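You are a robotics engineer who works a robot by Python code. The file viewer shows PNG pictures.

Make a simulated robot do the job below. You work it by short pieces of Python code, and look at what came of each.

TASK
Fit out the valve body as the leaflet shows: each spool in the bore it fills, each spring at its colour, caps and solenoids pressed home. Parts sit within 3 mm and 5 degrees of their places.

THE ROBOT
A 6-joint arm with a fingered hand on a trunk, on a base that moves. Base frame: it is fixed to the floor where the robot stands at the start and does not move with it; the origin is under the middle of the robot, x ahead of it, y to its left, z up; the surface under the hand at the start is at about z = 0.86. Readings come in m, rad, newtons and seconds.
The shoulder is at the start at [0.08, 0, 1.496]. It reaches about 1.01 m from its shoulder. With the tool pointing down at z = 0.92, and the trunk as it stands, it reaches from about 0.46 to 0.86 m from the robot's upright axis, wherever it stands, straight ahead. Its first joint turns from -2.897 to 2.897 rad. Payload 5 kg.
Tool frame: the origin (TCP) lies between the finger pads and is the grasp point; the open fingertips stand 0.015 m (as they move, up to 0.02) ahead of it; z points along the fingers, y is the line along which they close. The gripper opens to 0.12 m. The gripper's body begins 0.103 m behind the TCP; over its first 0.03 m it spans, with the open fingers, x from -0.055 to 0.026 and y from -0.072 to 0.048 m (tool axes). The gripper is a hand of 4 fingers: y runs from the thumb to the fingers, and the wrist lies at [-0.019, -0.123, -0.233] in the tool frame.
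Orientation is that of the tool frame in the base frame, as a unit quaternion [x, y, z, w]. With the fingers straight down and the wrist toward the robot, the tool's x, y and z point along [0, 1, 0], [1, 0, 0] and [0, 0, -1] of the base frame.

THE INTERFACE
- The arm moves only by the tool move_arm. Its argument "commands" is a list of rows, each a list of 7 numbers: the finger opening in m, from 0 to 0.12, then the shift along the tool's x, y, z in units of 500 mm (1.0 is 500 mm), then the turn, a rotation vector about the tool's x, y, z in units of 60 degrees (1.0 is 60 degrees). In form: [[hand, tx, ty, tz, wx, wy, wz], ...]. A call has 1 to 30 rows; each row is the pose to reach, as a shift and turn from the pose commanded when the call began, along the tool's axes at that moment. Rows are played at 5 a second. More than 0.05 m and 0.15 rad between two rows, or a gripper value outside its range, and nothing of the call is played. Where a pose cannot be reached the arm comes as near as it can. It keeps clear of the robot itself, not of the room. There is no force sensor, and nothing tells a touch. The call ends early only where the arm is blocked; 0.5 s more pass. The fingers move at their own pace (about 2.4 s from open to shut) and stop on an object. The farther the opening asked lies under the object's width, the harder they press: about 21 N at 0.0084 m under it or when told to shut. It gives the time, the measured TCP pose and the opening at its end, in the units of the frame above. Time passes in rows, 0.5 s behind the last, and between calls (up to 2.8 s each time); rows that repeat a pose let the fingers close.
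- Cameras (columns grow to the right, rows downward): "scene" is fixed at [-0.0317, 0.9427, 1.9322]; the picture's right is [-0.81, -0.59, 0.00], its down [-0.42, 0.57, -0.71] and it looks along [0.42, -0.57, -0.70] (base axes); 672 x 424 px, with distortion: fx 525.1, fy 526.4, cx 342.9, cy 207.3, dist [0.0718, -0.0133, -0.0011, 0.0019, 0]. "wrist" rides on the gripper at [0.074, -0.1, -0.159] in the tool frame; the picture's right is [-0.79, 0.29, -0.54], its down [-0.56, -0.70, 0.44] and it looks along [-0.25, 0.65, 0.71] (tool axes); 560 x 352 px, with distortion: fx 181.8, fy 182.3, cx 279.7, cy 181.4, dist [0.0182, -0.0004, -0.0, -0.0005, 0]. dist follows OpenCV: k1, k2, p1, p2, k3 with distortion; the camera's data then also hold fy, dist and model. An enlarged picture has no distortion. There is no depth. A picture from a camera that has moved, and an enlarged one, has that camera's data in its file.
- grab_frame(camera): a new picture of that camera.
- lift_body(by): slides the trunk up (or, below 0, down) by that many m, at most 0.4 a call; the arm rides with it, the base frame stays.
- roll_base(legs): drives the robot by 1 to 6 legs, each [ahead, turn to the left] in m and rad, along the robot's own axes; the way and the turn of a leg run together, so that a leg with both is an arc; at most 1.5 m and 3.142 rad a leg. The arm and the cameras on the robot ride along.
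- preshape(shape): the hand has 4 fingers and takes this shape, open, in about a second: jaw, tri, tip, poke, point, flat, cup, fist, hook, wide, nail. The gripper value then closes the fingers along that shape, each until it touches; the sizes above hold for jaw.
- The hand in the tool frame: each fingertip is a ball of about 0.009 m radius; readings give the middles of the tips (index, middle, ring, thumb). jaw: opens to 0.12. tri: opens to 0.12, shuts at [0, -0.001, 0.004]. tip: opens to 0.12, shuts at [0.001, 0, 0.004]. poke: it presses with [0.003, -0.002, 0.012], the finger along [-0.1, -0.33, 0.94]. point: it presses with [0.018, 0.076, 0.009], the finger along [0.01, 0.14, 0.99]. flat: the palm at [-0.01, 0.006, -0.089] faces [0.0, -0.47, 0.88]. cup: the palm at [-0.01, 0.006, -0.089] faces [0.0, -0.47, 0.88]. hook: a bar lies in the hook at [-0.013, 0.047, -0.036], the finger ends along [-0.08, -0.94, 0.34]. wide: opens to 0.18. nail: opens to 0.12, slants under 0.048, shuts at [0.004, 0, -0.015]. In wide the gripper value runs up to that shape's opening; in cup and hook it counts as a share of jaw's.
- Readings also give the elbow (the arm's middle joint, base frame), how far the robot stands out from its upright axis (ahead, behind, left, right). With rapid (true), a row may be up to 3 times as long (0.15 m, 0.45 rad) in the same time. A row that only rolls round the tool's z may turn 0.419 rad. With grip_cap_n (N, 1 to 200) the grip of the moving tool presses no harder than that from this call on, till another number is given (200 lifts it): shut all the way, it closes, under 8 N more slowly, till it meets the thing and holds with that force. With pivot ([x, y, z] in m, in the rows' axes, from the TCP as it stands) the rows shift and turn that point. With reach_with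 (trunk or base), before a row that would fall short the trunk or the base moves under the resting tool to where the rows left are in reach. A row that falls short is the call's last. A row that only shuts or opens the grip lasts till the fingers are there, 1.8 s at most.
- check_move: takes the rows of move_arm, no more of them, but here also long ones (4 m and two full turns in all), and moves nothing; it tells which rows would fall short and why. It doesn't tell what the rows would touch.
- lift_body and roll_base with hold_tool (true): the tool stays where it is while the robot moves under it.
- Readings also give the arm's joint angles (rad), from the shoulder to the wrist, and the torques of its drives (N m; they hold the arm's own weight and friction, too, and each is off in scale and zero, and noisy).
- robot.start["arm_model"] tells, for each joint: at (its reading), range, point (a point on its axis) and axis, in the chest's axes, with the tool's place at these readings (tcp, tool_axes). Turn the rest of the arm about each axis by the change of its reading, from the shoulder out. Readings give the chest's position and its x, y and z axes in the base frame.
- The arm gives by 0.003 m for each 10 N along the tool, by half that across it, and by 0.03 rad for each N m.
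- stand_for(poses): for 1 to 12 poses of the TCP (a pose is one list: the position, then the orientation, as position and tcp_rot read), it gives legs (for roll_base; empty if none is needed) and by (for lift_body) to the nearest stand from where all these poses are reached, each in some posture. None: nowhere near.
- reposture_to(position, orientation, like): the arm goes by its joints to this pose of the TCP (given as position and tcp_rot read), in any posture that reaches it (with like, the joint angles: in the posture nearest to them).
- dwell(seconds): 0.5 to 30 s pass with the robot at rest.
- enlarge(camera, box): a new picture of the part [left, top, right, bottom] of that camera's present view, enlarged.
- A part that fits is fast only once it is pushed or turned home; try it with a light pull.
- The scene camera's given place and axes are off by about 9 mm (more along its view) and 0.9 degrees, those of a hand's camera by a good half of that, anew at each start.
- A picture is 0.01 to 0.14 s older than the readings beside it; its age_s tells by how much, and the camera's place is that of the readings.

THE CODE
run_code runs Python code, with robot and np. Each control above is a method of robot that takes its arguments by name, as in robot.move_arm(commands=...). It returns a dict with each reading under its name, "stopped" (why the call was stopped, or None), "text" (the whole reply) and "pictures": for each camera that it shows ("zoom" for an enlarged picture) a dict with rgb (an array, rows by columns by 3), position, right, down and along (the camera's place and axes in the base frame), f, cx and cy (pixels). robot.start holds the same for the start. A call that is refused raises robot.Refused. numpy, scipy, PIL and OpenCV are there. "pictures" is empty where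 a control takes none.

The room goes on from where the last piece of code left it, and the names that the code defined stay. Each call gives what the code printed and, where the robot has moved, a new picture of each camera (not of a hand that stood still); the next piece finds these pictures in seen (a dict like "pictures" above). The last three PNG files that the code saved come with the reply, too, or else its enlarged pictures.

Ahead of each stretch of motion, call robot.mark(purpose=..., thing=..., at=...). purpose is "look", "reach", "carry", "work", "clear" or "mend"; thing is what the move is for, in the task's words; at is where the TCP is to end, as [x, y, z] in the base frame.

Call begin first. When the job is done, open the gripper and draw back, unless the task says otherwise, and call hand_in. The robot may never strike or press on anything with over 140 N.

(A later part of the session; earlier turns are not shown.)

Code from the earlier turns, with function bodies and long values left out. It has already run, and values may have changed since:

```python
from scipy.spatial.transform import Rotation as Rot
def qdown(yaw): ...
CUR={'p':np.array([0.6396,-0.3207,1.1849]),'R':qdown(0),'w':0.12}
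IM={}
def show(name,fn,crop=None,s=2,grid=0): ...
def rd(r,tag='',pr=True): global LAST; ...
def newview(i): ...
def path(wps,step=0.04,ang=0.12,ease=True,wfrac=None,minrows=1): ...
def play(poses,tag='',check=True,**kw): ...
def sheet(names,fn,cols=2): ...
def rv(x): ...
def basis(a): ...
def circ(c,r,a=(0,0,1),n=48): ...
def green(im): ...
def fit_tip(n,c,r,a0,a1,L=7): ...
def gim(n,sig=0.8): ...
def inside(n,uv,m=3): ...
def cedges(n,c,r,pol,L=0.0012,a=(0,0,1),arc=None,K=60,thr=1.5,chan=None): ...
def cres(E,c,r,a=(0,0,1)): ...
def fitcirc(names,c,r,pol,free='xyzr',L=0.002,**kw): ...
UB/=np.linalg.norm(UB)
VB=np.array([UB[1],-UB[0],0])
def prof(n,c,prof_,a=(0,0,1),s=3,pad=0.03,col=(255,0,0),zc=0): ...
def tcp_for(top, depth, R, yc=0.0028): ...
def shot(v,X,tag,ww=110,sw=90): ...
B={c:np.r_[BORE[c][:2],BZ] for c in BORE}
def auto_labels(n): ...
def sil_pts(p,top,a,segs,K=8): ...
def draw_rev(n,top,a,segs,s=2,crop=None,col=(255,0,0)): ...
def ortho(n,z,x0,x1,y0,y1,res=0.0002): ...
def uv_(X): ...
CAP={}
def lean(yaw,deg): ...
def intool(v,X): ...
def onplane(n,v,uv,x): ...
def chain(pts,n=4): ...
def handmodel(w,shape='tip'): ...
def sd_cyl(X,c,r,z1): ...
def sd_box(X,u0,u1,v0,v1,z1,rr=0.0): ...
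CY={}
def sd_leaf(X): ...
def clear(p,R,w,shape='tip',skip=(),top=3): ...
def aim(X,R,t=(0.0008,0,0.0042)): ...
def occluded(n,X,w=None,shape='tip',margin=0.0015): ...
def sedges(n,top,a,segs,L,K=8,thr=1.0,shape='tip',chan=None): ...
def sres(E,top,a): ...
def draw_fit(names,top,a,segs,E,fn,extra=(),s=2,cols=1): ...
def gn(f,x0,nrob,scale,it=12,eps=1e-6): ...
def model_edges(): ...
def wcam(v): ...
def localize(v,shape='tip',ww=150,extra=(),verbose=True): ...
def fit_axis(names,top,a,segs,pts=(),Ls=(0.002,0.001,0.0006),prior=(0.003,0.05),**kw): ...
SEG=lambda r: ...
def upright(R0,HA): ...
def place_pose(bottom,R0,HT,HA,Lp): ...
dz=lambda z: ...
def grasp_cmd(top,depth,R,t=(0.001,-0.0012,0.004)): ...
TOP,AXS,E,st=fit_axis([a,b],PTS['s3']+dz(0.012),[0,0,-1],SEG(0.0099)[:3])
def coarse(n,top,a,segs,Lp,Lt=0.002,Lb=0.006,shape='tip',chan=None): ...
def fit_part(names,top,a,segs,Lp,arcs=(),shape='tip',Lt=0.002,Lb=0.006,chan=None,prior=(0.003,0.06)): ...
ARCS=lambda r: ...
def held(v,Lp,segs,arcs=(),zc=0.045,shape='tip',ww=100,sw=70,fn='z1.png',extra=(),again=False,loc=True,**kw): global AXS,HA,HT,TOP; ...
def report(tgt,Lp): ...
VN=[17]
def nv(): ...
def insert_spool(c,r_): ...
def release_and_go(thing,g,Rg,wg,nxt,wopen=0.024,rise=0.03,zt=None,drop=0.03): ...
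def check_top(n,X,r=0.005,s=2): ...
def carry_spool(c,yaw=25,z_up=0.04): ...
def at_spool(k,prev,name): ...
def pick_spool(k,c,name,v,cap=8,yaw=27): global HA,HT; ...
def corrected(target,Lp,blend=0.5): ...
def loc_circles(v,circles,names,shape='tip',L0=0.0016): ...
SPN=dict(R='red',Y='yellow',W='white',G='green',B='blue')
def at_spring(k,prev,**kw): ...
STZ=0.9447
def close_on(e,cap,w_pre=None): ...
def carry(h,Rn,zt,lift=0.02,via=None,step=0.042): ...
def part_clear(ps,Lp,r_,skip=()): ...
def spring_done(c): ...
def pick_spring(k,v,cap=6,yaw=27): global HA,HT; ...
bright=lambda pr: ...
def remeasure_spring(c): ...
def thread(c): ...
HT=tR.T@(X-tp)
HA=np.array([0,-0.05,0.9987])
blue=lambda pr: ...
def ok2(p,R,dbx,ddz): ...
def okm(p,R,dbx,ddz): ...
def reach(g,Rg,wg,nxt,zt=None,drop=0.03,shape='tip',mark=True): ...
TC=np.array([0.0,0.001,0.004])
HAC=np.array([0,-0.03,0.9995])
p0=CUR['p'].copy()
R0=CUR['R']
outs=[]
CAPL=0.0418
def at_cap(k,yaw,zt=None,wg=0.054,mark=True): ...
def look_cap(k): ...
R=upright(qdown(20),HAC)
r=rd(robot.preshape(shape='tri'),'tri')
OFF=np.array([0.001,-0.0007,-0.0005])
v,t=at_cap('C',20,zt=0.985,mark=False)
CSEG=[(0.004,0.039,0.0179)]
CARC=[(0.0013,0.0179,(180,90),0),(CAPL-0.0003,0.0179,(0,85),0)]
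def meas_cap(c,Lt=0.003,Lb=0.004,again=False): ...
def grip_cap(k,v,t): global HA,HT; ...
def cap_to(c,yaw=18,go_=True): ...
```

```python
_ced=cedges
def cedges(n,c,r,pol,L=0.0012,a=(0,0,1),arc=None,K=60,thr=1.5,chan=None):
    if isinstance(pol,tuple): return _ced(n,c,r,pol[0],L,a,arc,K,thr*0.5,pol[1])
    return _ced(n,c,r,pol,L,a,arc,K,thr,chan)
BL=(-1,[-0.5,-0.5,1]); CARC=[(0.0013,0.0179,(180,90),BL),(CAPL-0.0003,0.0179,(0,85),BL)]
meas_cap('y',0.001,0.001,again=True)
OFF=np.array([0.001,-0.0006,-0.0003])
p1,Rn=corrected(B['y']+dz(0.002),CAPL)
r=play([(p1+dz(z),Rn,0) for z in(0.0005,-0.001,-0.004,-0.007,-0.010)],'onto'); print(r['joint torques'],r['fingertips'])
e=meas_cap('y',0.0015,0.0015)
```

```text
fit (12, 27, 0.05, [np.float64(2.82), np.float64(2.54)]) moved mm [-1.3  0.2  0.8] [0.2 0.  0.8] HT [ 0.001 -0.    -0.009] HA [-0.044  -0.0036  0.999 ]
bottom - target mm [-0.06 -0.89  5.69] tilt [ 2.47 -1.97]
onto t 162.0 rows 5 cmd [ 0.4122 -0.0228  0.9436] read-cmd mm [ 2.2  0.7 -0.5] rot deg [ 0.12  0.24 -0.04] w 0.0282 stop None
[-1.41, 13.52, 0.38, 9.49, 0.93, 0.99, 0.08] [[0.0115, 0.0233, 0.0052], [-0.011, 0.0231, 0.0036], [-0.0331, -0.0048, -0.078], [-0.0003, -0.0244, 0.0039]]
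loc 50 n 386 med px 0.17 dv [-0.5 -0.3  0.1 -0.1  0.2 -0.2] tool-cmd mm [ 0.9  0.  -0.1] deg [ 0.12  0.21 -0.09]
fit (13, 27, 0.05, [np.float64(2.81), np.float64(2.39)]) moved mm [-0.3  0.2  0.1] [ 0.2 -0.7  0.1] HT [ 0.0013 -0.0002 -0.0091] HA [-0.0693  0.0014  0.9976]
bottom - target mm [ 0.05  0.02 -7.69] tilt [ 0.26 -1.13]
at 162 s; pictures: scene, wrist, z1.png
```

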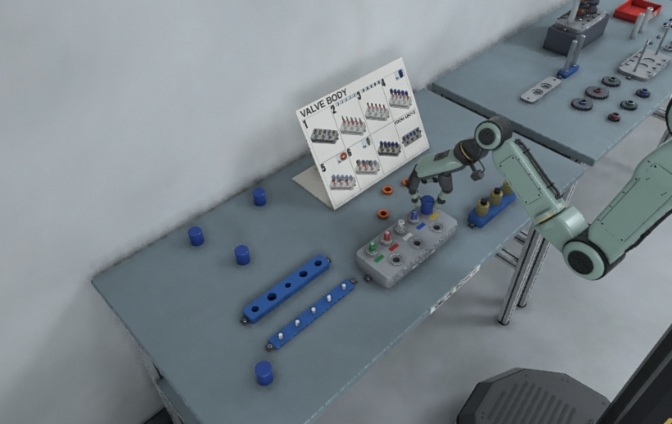

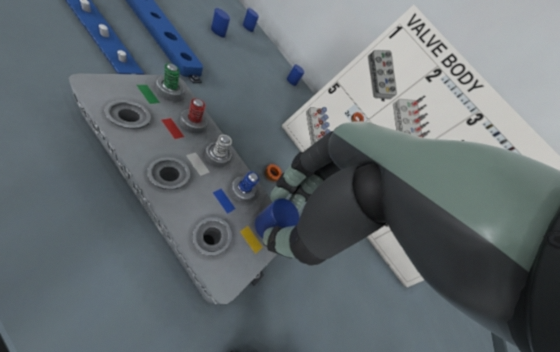

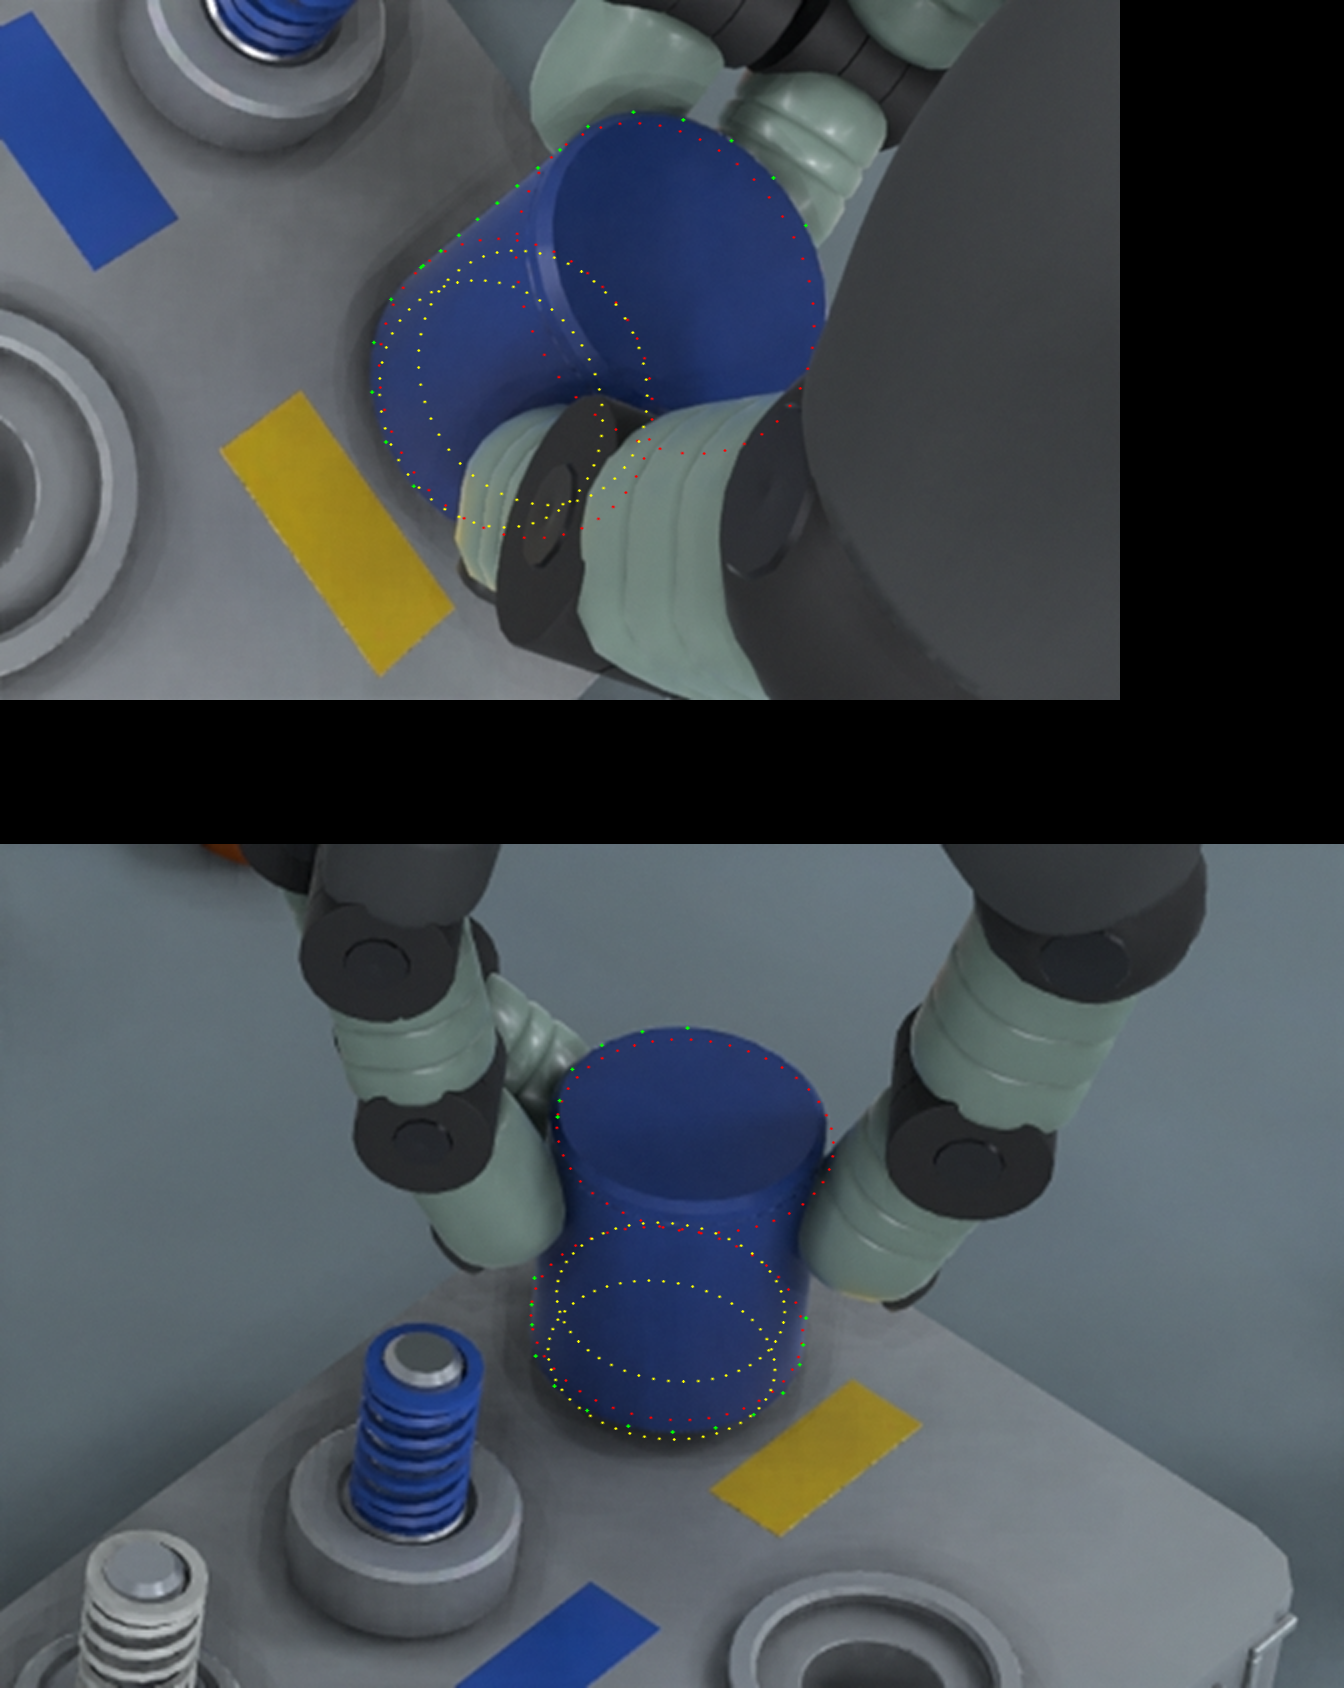

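```python
CARC=[(0.0013,0.0179,(180,90),0),(CAPL-0.0003,0.0179,(0,85),BL)]
HT=np.array([0.0008,0.0008,-0.0085]); HA=np.array([-0.05,-0.02,0.9985]); meas_cap('y',0.0005,0.001,again=True)
p1,Rn=corrected(B['y']+dz(-0.0118),CAPL,0.0); p0=CUR['p'].copy()
r=play([(p0+(p1-p0)*[1,1,0.5],Rn,0),(p1,Rn,0),(p1+dz(-0.002),Rn,0),(p1+dz(-0.004),Rn,0)],'press',grip_cap_n=30); print(r['joint torques'],r['fingertips'])
e=meas_cap('y',0.0012,0.0012)
```

```text
fit (12, 29, 0.06, [np.float64(2.81), np.float64(2.42)]) moved mm [0.1 0.  0.3] [-0.2 -0.4  0.3] HT [ 0.0008  0.0009 -0.0088] HA [-0.0589 -0.0293  0.9978]
bottom - target mm [-0.12 -0.03 -8.01] tilt [-1.6 -1.1]
press t 163.2 rows 4 cmd [ 0.4114 -0.0234  0.9357] read-cmd mm [0.7 0.5 3. ] rot deg [ 0.1  -0.37  0.06] w 0.0282 stop None
[-1.71, 10.01, -0.01, 5.96, 0.32, 0.49, 0.01] [[0.0118, 0.0224, 0.0039], [-0.0122, 0.0232, 0.0043], [-0.0331, -0.0048, -0.078], [0.0002, -0.0224, 0.0027]]
loc 51 n 389 med px 0.18 dv [ 0.2  0.1  0.1 -0.1  0.3 -1.5] tool-cmd mm [ 0.8 -0.3  3. ] deg [ 0.04 -0.41 -0.08]
fit (11, 27, 0.06, [np.float64(2.78), np.float64(2.12)]) moved mm [-1.1  0.4  1.3] [0.1 0.2 1.3] HT [ 0.0016  0.     -0.0101] HA [-0.0713 -0.0054  0.9974]
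bottom - target mm [  0.34  -0.15 -11.45] tilt [ 2.14 -0.34]
at 163 s; pictures: scene, wrist, z1.png
```

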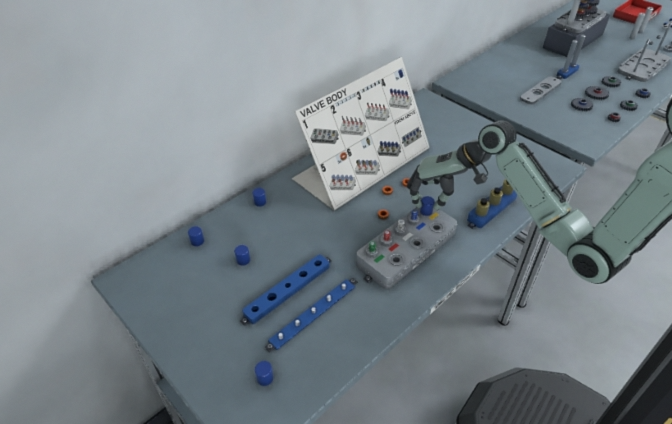

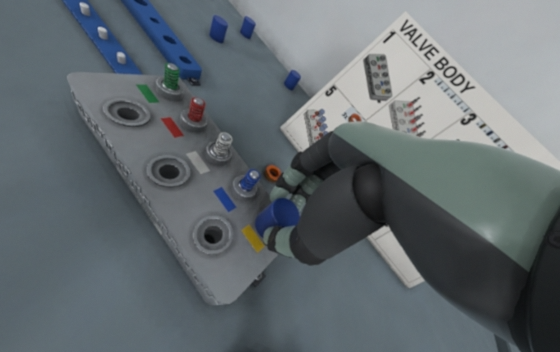

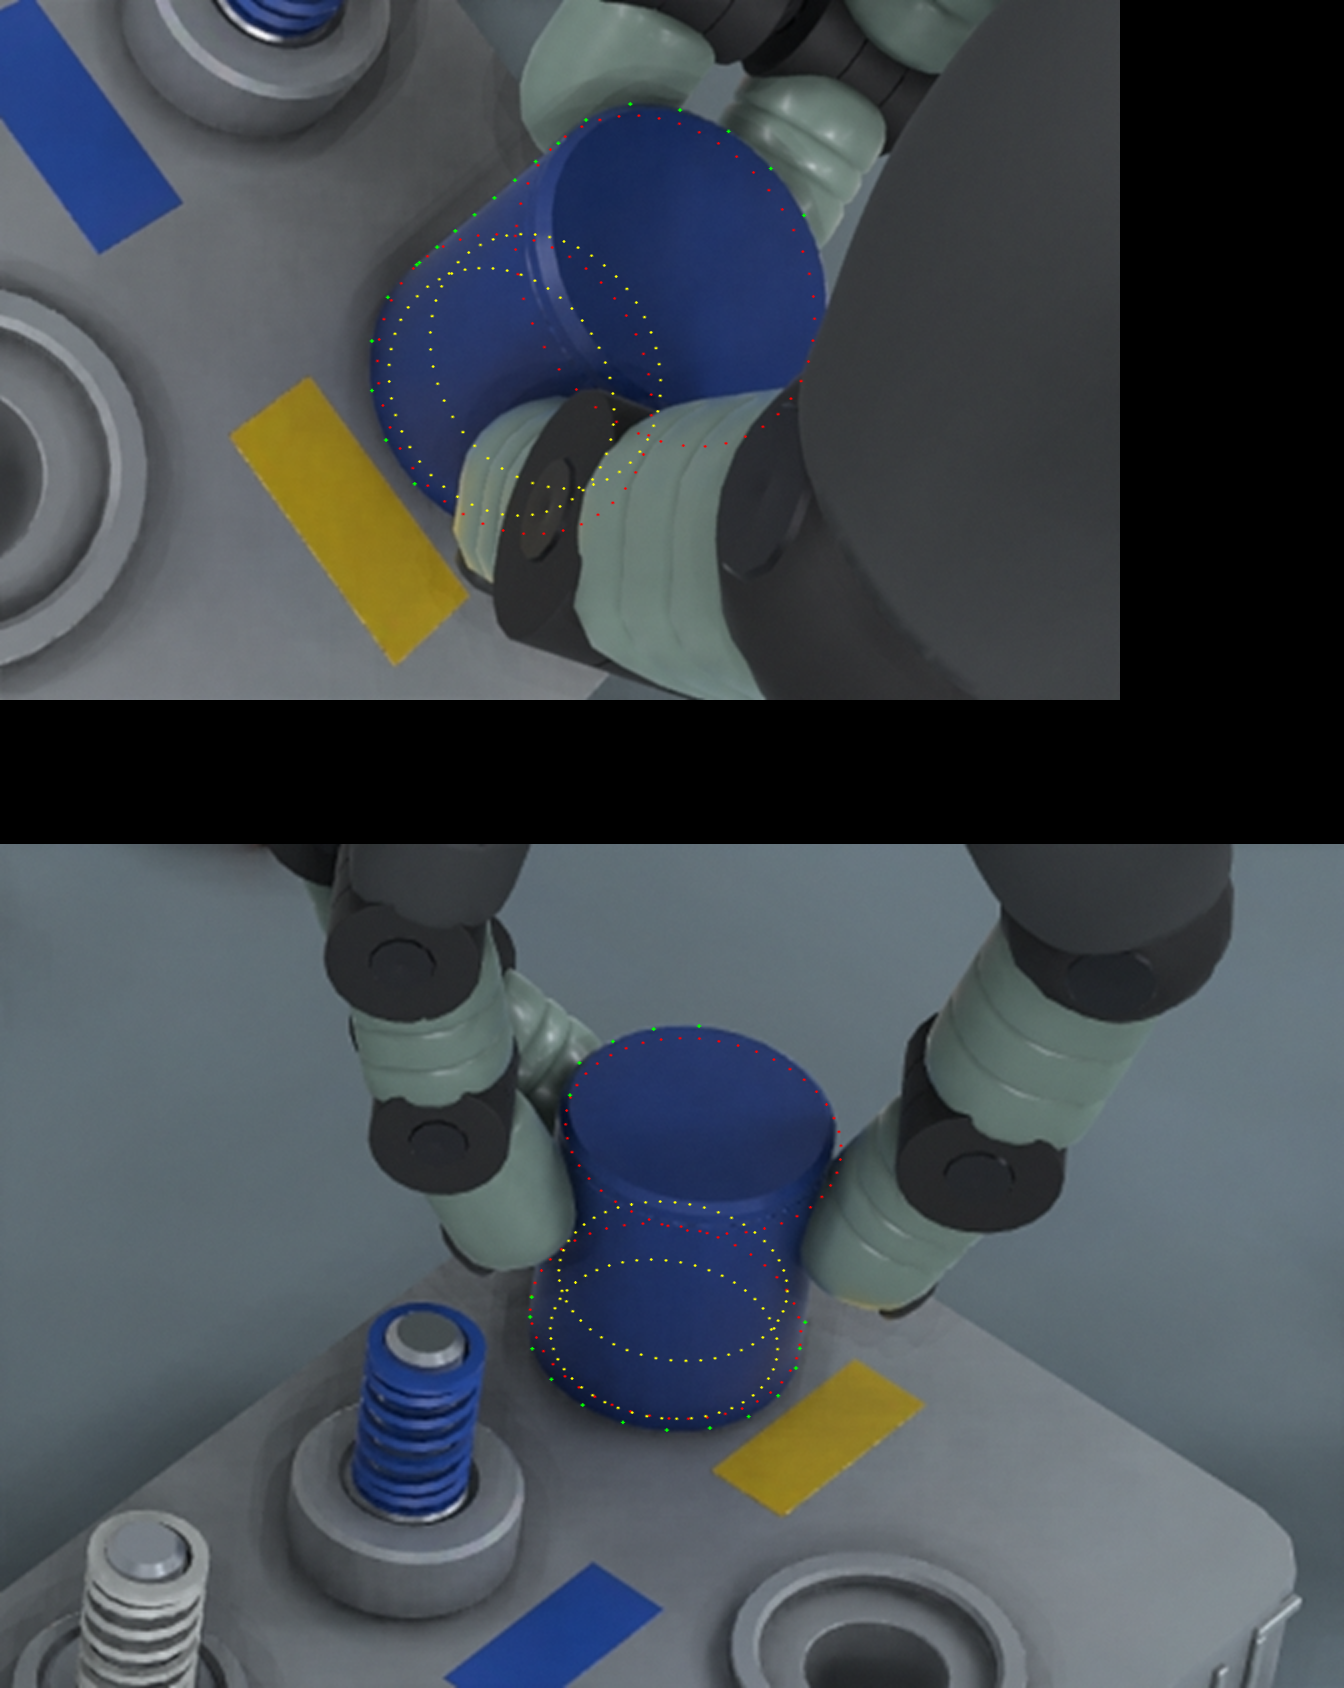

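```python
p0=CUR['p'].copy(); Rn=CUR['R']
r=play([(p0+dz(-0.002),Rn,0),(p0+dz(-0.004),Rn,0)],'press'); print(r['joint torques'],r['fingertips'])
def cap_z(c,v=None):
    """height of the cap's top from the scene camera, taking it as centred on its boss"""
    v=VN[0]; a,b=shot(v,B[c]+dz(0.012),f'cz{c}{len(IM)}',0,45)
    x,e,E=fitcirc([b],np.r_[B[c][:2],0.9475],0.0179,BL,free='z',L=0.003,arc=(180,45))
    x2,e2,E=fitcirc([b],np.r_[B[c][:2],0.9072],0.0179,BL,free='z',L=0.003,arc=(0,45))
    print('cap',c,'top edge z',round(x[2],5),'rim z',round(x2[2],5),round(e,2),round(e2,2)); return x[2],x2[2]
cap_z('y')
p1=p0+dz(0.0075)
r=play([(p0+dz(0.002),Rn,0),(p1,Rn,0)],'pull'); print(r['joint torques'],r['fingertips'])
cap_z('y')
```

```text
press t 163.8 rows 2 cmd [ 0.4114 -0.0234  0.9317] read-cmd mm [0.7 0.4 6.6] rot deg [-0.04 -0.55 -0.2 ] w 0.0283 stop None
[-1.7, 7.83, -0.14, 3.28, -0.19, 0.14, -0.24] [[0.0118, 0.0224, 0.0039], [-0.0122, 0.0232, 0.0043], [-0.0331, -0.0048, -0.078], [0.0002, -0.0224, 0.0027]]
cap y top edge z 0.94673 rim z 0.9074 0.07 0.05
pull t 164.7 rows 2 cmd [ 0.4114 -0.0234  0.9432] read-cmd mm [ 0.7 -0.9 -3.1] rot deg [-0.14  0.09 -0.09] w 0.0272 stop None
[-1.26, 15.97, -0.21, 11.92, 1.63, 1.54, 0.17] [[0.0123, 0.0218, 0.0048], [-0.0122, 0.0232, 0.0043], [-0.0331, -0.0048, -0.078], [0.0001, -0.0245, 0.0023]]
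cap y top edge z 0.94705 rim z 0.90771 0.07 0.07
at 165 s; pictures: scene, wrist, 733_zoom.png, 736_zoom.png
```

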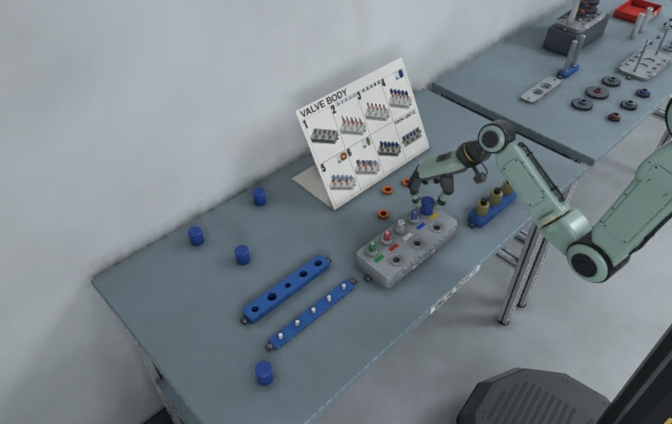

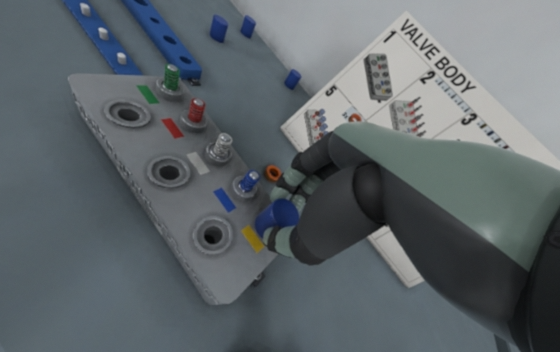

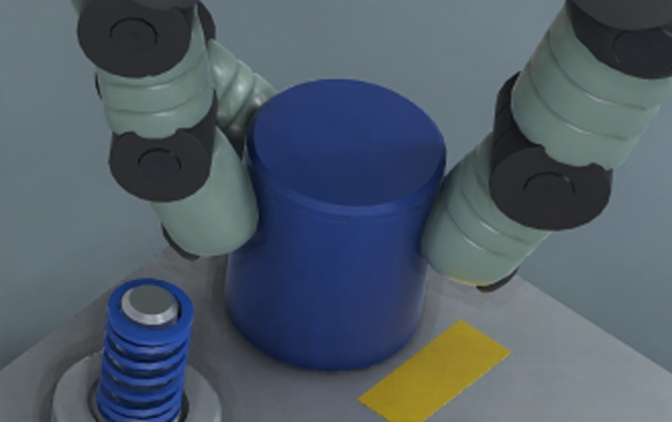

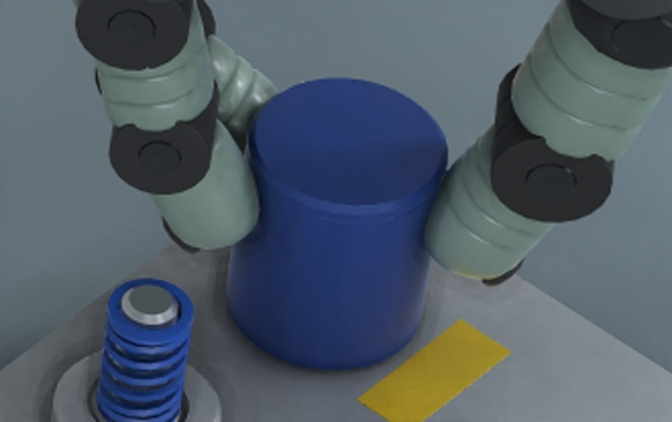

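```python
import inspect
from PIL import Image
s=robot.grab_frame(camera='scene')['pictures']['scene']
Image.fromarray(s['rgb']).resize((1344,848)).save('now_scene.png')
```

```text
at 165 s; pictures: now_scene.png
```

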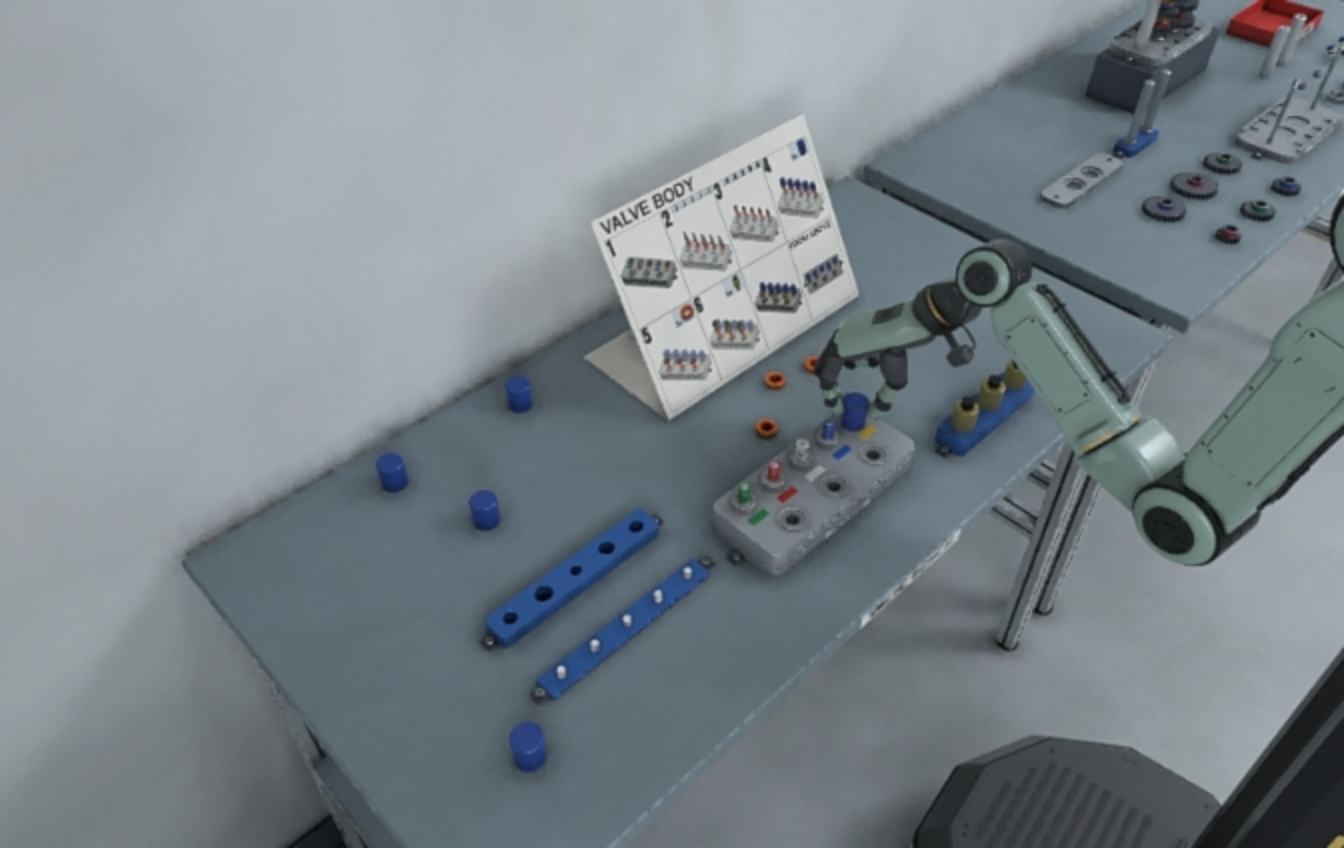

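```python
def rel_cap(c,rise=0.038,wopen=0.054):
    p0=CUR['p'].copy(); R0=CUR['R']
    robot.mark(purpose='clear',thing='cap',at=(p0+dz(rise)).tolist())
    ps=[(p0,R0,wopen)]+[(p0+dz(rise*a),R0,wopen) for a in(0.25,0.6,1.0)]
    r=play(ps,'release'); CY['cap'+c]=(B[c],0.018,0.9485); return r
# plan check first
R=upright(qdown(32),HAC); g=aim(CAP['D']-dz(0.012),R,TC)-OFF
print(g, ok2(g,R,0,0), ok2(g+dz(0.06),R,0,0))
rel_cap('y')
v,t=at_cap('D',32,zt=0.995)
```

```text
[0.4428 0.5865 0.8948] True True
release t 167.1 rows 4 cmd [ 0.4114 -0.0234  0.9812] read-cmd mm [ 1.  -0.3  0.8] rot deg [ 0.01 -0.3  -0.26] w 0.054 stop None
[(9.7, 'middle', 'capD'), (9.7, 'middle', 'capD'), (11.2, 'thumb', 'capD')]
at cap t 171.3 rows 19 cmd [0.4428 0.5865 0.8948] read-cmd mm [ 1.9  1.6 -0.1] rot deg [ 0.05 -0.12 -0.15] w 0.054 stop None
[[0.0106, 0.0363, 0.0059], [-0.0109, 0.0357, 0.0046], [-0.0331, -0.0078, -0.0663], [-0.0003, -0.0374, 0.0035]] cap in tool by readings [-0.0009 -0.0007  0.0036] by picture [0.     0.0002 0.0052] (14, 13, 0.06, [np.float64(2.72)])
at 171 s; pictures: scene, wrist, z1.png
```

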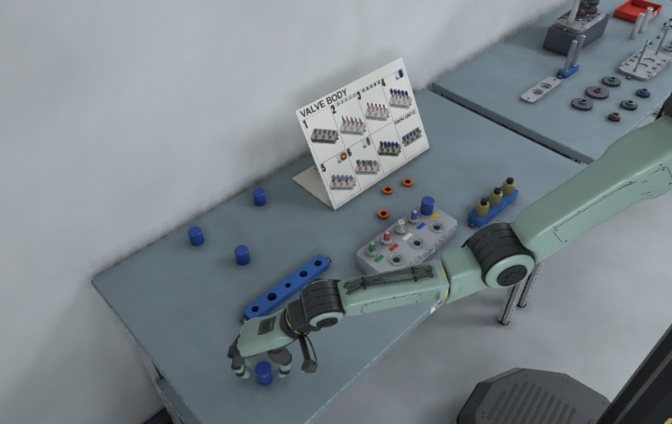

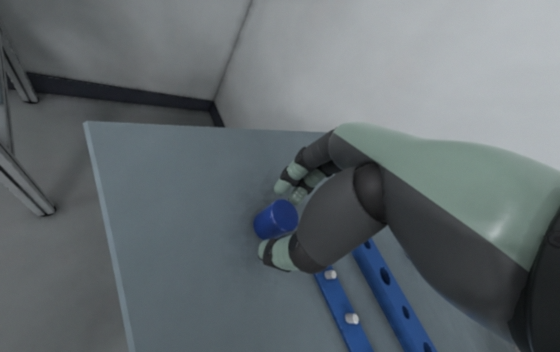

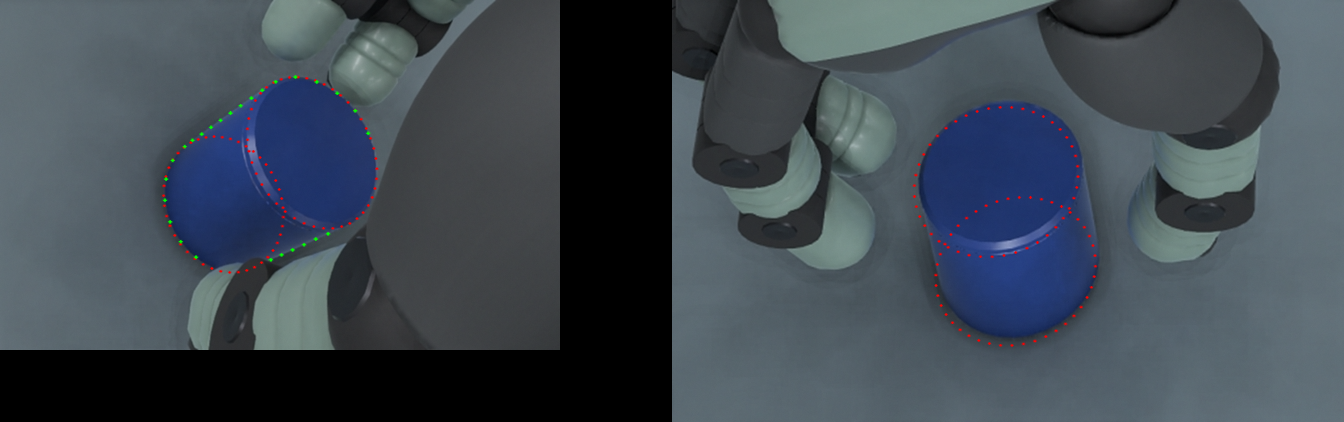

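```python
grip_cap('D',v,t)
e=cap_to('b',yaw=18)
```

```text
close t 173.0 rows 2 cmd [0.4422 0.5861 0.8935] read-cmd mm [ 2.8  1.5 -0.1] rot deg [ 0.05 -0.12 -0.31] w 0.0279 stop None
[[0.0112, 0.0224, 0.0039], [-0.0114, 0.0238, 0.0037], [-0.0335, -0.0078, -0.0694], [0.0005, -0.0251, 0.003]]
[(15.3, 'stemg'), (17.1, 'stemr'), (17.3, 'springg'), (17.9, 'capy')] [(10.3, 'thumb', 'springb'), (13.2, 'thumb', 'springb')]
hover b t 177.8 rows 22 cmd [0.4188 0.0307 0.9566] read-cmd mm [ 0.7 -0.9 -0.1] rot deg [-0.21  0.13  0.23] w 0.0269 stop None
[[0.0104, 0.0208, 0.0057], [-0.012, 0.0221, 0.0036], [-0.0338, -0.0053, -0.0776], [0.0005, -0.025, 0.0037]]
loc 53 n 370 med px 0.19 dv [ 0.3  0.7  1.   0.8 -0.  -0.4] tool-cmd mm [ 0.7 -0.8  0.4] deg [-0.18  0.06  0.21]
fit (13, 30, 0.08, [np.float64(2.83), np.float64(2.44)]) moved mm [-2.   0.   1.7] [-0.7 -0.6  1.7] HT [ 0.0006 -0.0007 -0.0097] HA [-0.0234 -0.0047  0.9997]
bottom - target mm [-1.11 -0.9   6.41] tilt [ 1.74 -1.  ]
at 178 s; pictures: scene, wrist, z1.png
```

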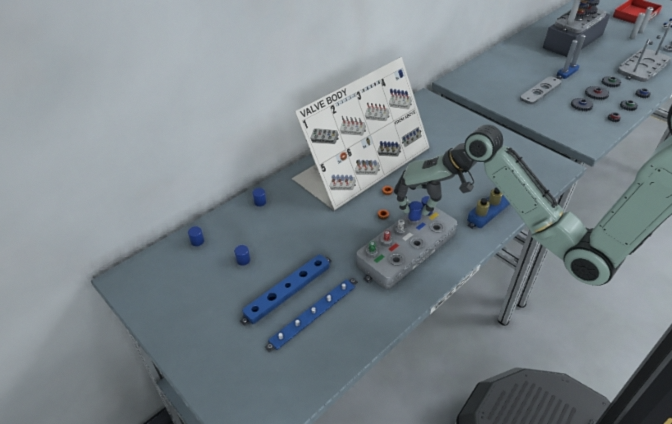

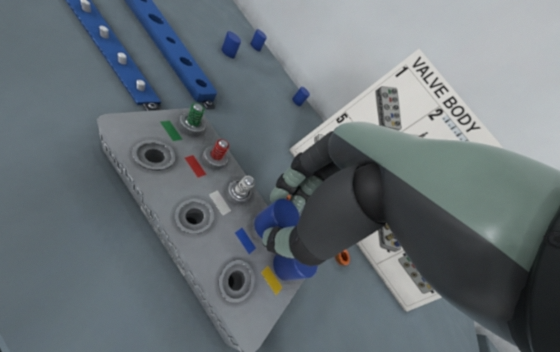

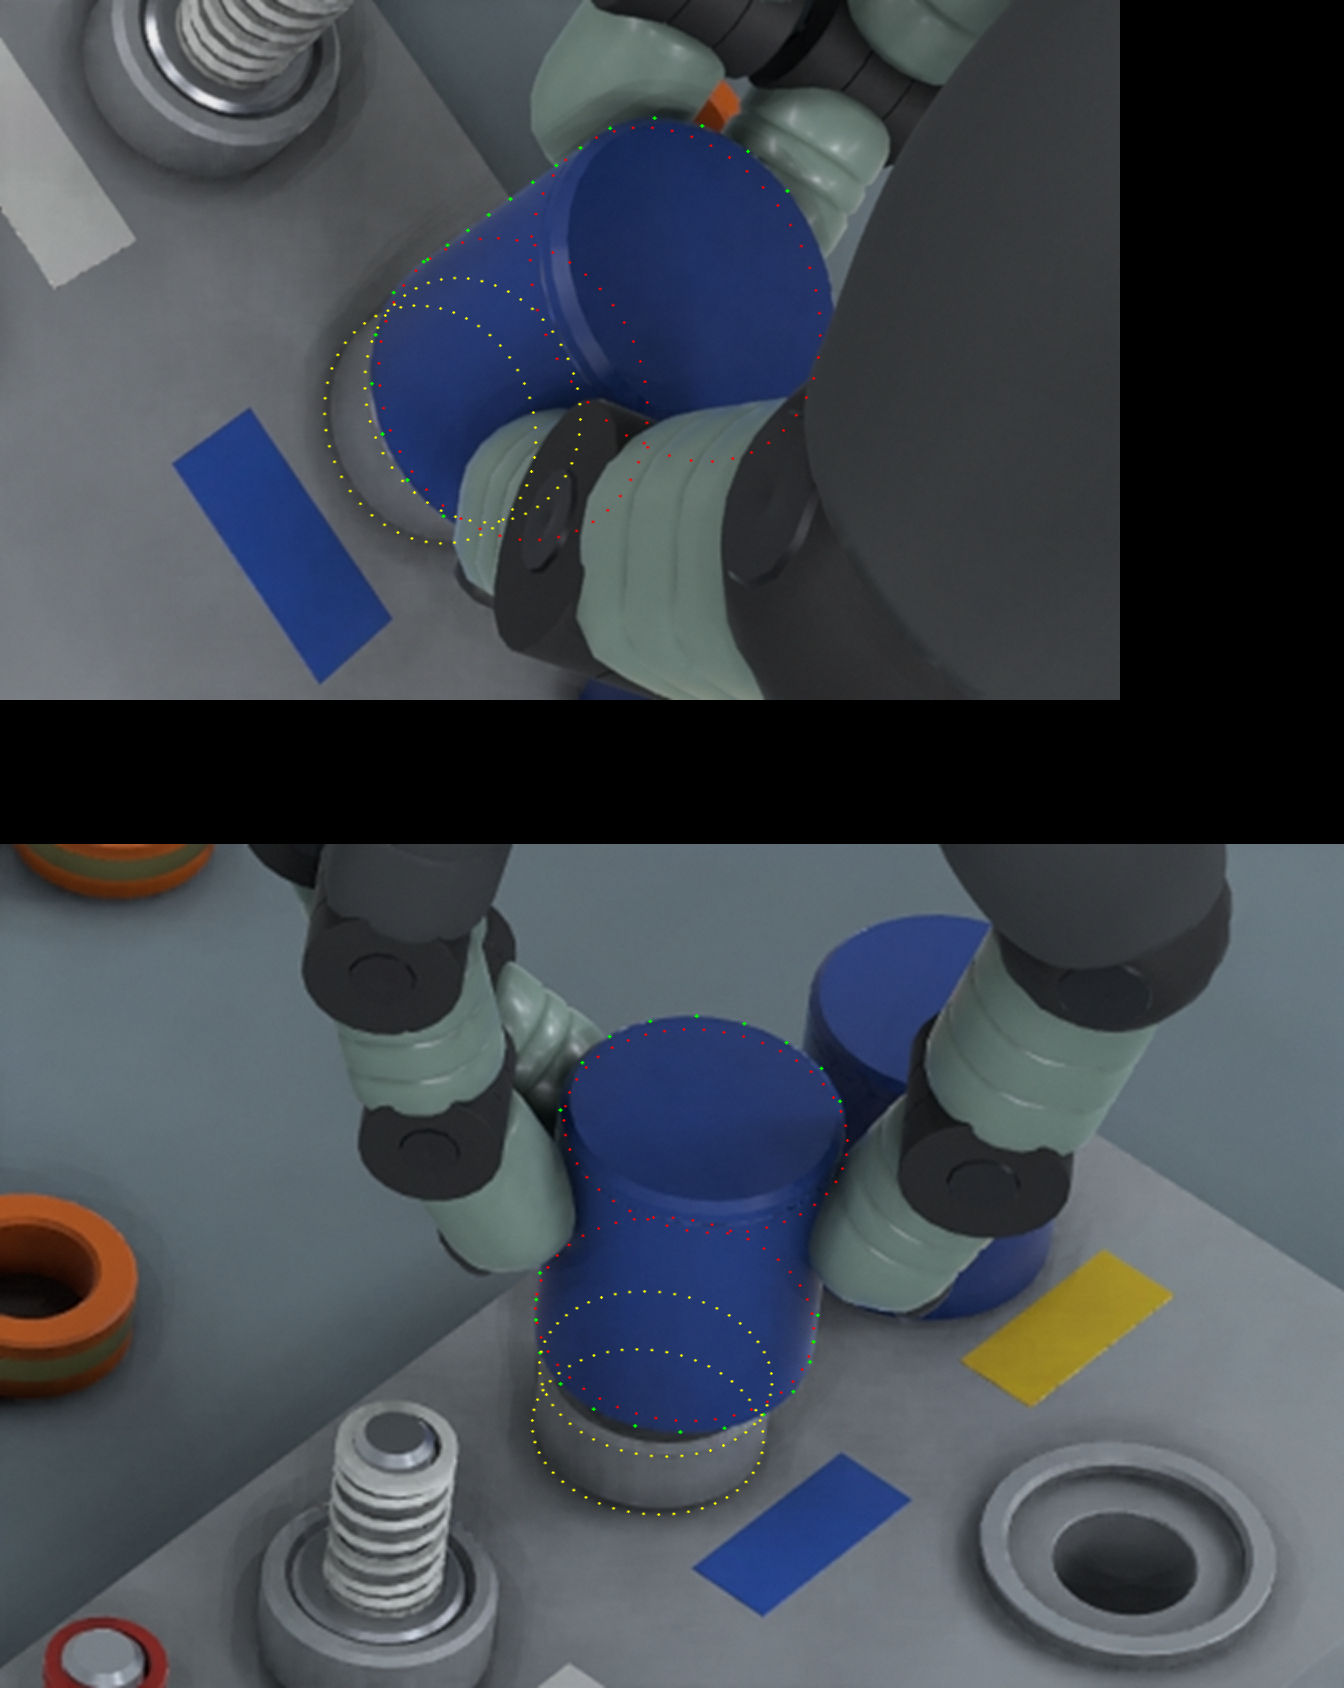

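```python
def cap_down(c,ft=0.5):
    global AXS,TOP
    bot=TOP+AXS*CAPL; a=ft*AXS+(1-ft)*np.array([0,0,-1.]); a/=np.linalg.norm(a); AXS=a; TOP=bot-a*CAPL
    p1,Rn=corrected(B[c]+dz(0.002),CAPL)
    robot.mark(purpose='carry',thing=f'cap onto the bore at the {SPN[c.upper()]} mark',at=(p1-dz(0.010)).tolist())
    ps=[(p1+dz(0.001),Rn,0),(p1-dz(0.001),Rn,0),(p1-dz(0.005),Rn,0),(p1-dz(0.010),Rn,0)]
    r=play(ps,'lower '+c); print(r['fingertips']); return p1,Rn,r
p1,Rn,r=cap_down('b')
meas_cap('b')
```

```text
lower b t 178.9 rows 4 cmd [0.4202 0.0312 0.9425] read-cmd mm [ 1.1  0.2 -1.6] rot deg [-0.1   0.09  0.24] w 0.0269 stop None
[[0.0118, 0.021, 0.0051], [-0.012, 0.0221, 0.0036], [-0.0338, -0.0053, -0.0776], [0.0005, -0.025, 0.0037]]
loc 54 n 486 med px 0.17 dv [ 0.2 -0.   0.7  0.1  0.2 -0.1] tool-cmd mm [ 1.2 -0.2 -0.9] deg [-0.15  0.15  0.22]
fit (13, 28, 0.04, [np.float64(2.77), np.float64(2.5)]) moved mm [-0.5  0.2  0.3] [ 0.  -0.4  0.3] HT [ 0.001  -0.0011 -0.01  ] HA [-0.0398  0.0035  0.9992]
bottom - target mm [ 0.33  0.13 -8.59] tilt [ 1.52 -1.22]
at 179 s; pictures: scene, wrist, z1.png
```

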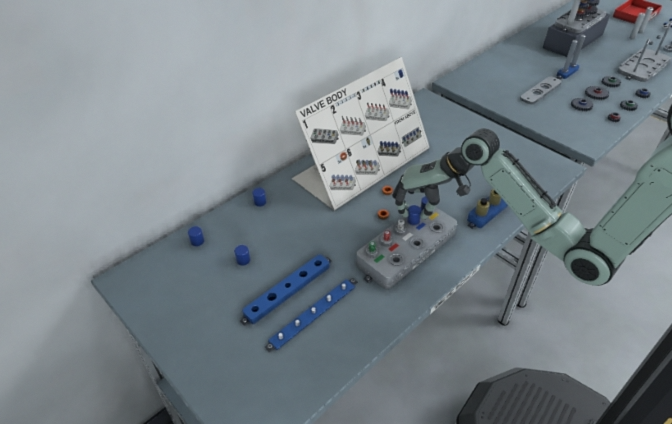

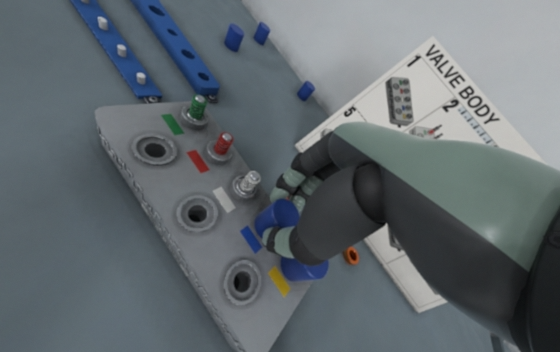

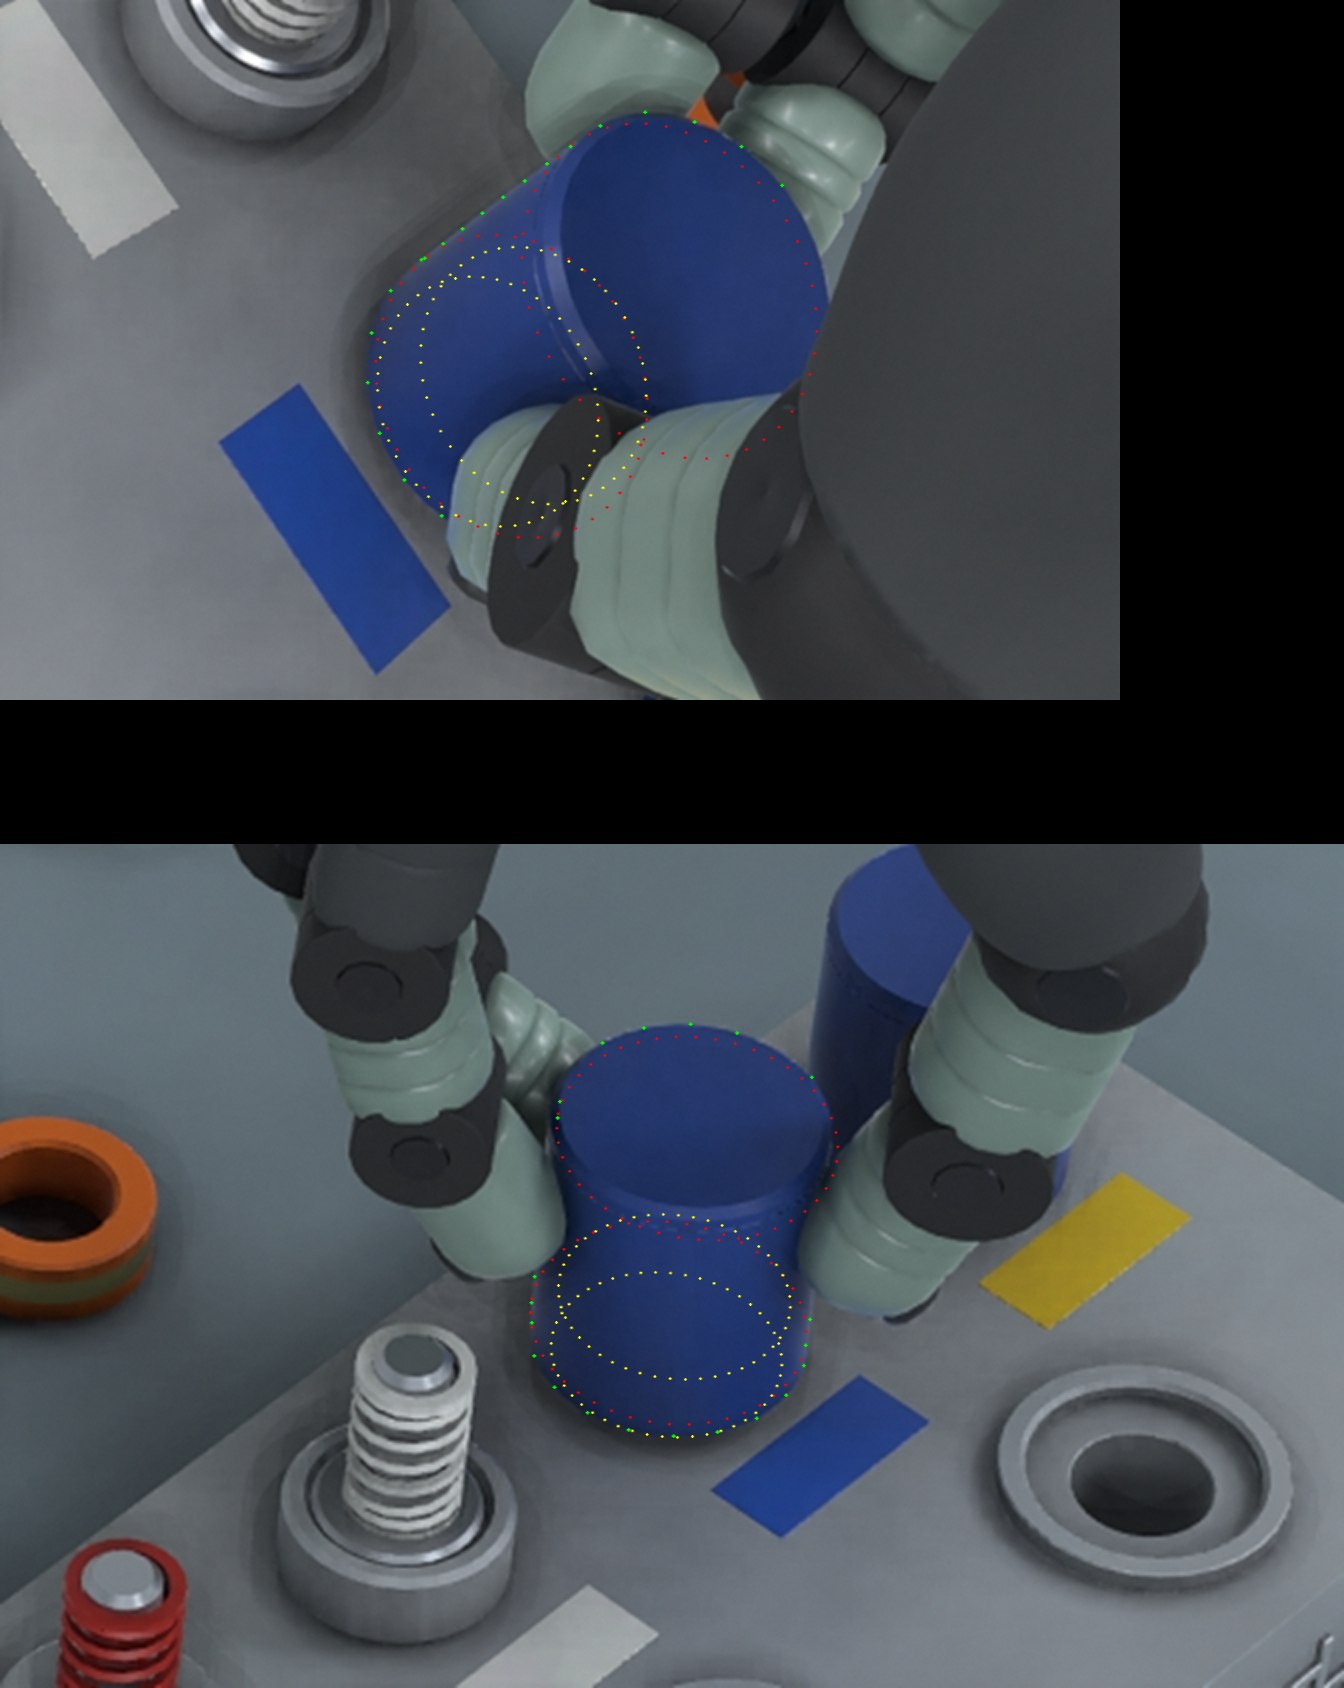

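```python
def cap_press(c,extra=0.008):
    bot=TOP+AXS*CAPL; d=bot[2]-(B[c][2]-0.0118); p0=CUR['p'].copy(); R=CUR['R']
    robot.mark(purpose='work',thing='press the cap home',at=(p0-dz(d)).tolist())
    r=play([(p0-dz(a),R,0) for a in(d,d+extra*0.6,d+extra,d+extra)],'press '+c,grip_cap_n=30); print(r['fingertips'])
    v=nv(); newview(v); z1=cap_z(c); zr=r['position'][2]
    return p0-dz(d),z1,zr
def cap_pull(c,pn,up=0.0035):
    R=CUR['R']; r=play([(pn,R,0),(pn+dz(up),R,0)],'pull '+c); print(r['fingertips'])
    v=nv(); newview(v); return cap_z(c)
pn,z1,zr=cap_press('b'); print(pn,zr)
show if False else None
Image.fromarray(IM[list(IM)[-1]]['rgb']).save('z1.png')
```

```text
press b t 179.8 rows 4 cmd [0.4202 0.0312 0.9313] read-cmd mm [1.1 0.8 5.4] rot deg [-0.05 -0.23  0.24] w 0.0258 stop None
[[0.0121, 0.0201, 0.0046], [-0.0123, 0.0211, 0.0038], [-0.0338, -0.0053, -0.0776], [0.0008, -0.025, 0.0036]]
cap b top edge z 0.94642 rim z 0.90691 0.07 0.07
[0.4202 0.0312 0.9393] 0.9367
at 180 s; pictures: scene, wrist, z1.png
```

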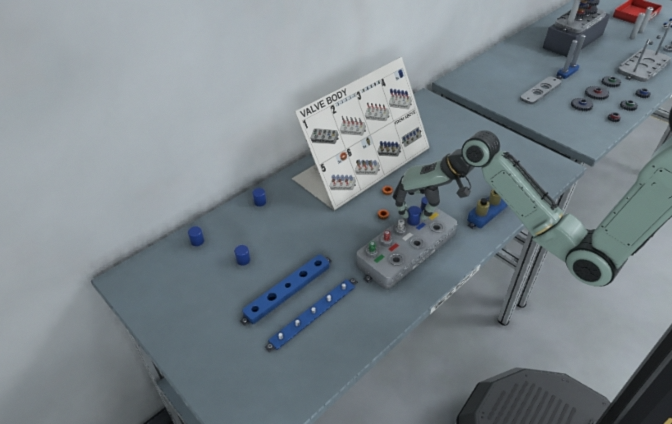

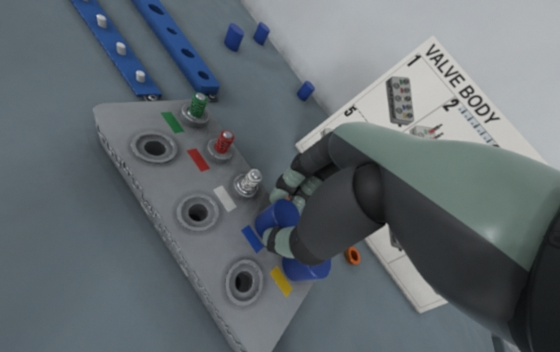

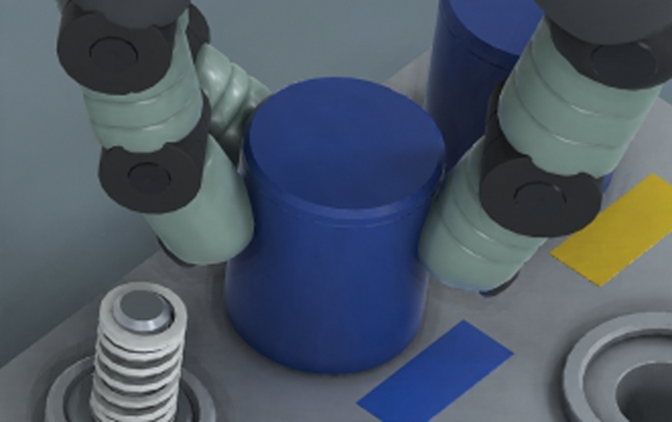

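```python
pn=np.r_[pn[:2],zr+0.0008]
z2=cap_pull('b',pn)
```

```text
pull b t 180.4 rows 2 cmd [0.4202 0.0312 0.941 ] read-cmd mm [ 0.4 -0.5 -2.1] rot deg [-0.1   0.09  0.24] w 0.025 stop None
[[0.0121, 0.0201, 0.0046], [-0.0123, 0.0211, 0.0038], [-0.0338, -0.0053, -0.0776], [0.0008, -0.025, 0.0036]]
cap b top edge z 0.94696 rim z 0.90743 0.09 0.05
at 180 s; pictures: scene, wrist, 776_zoom.png
```

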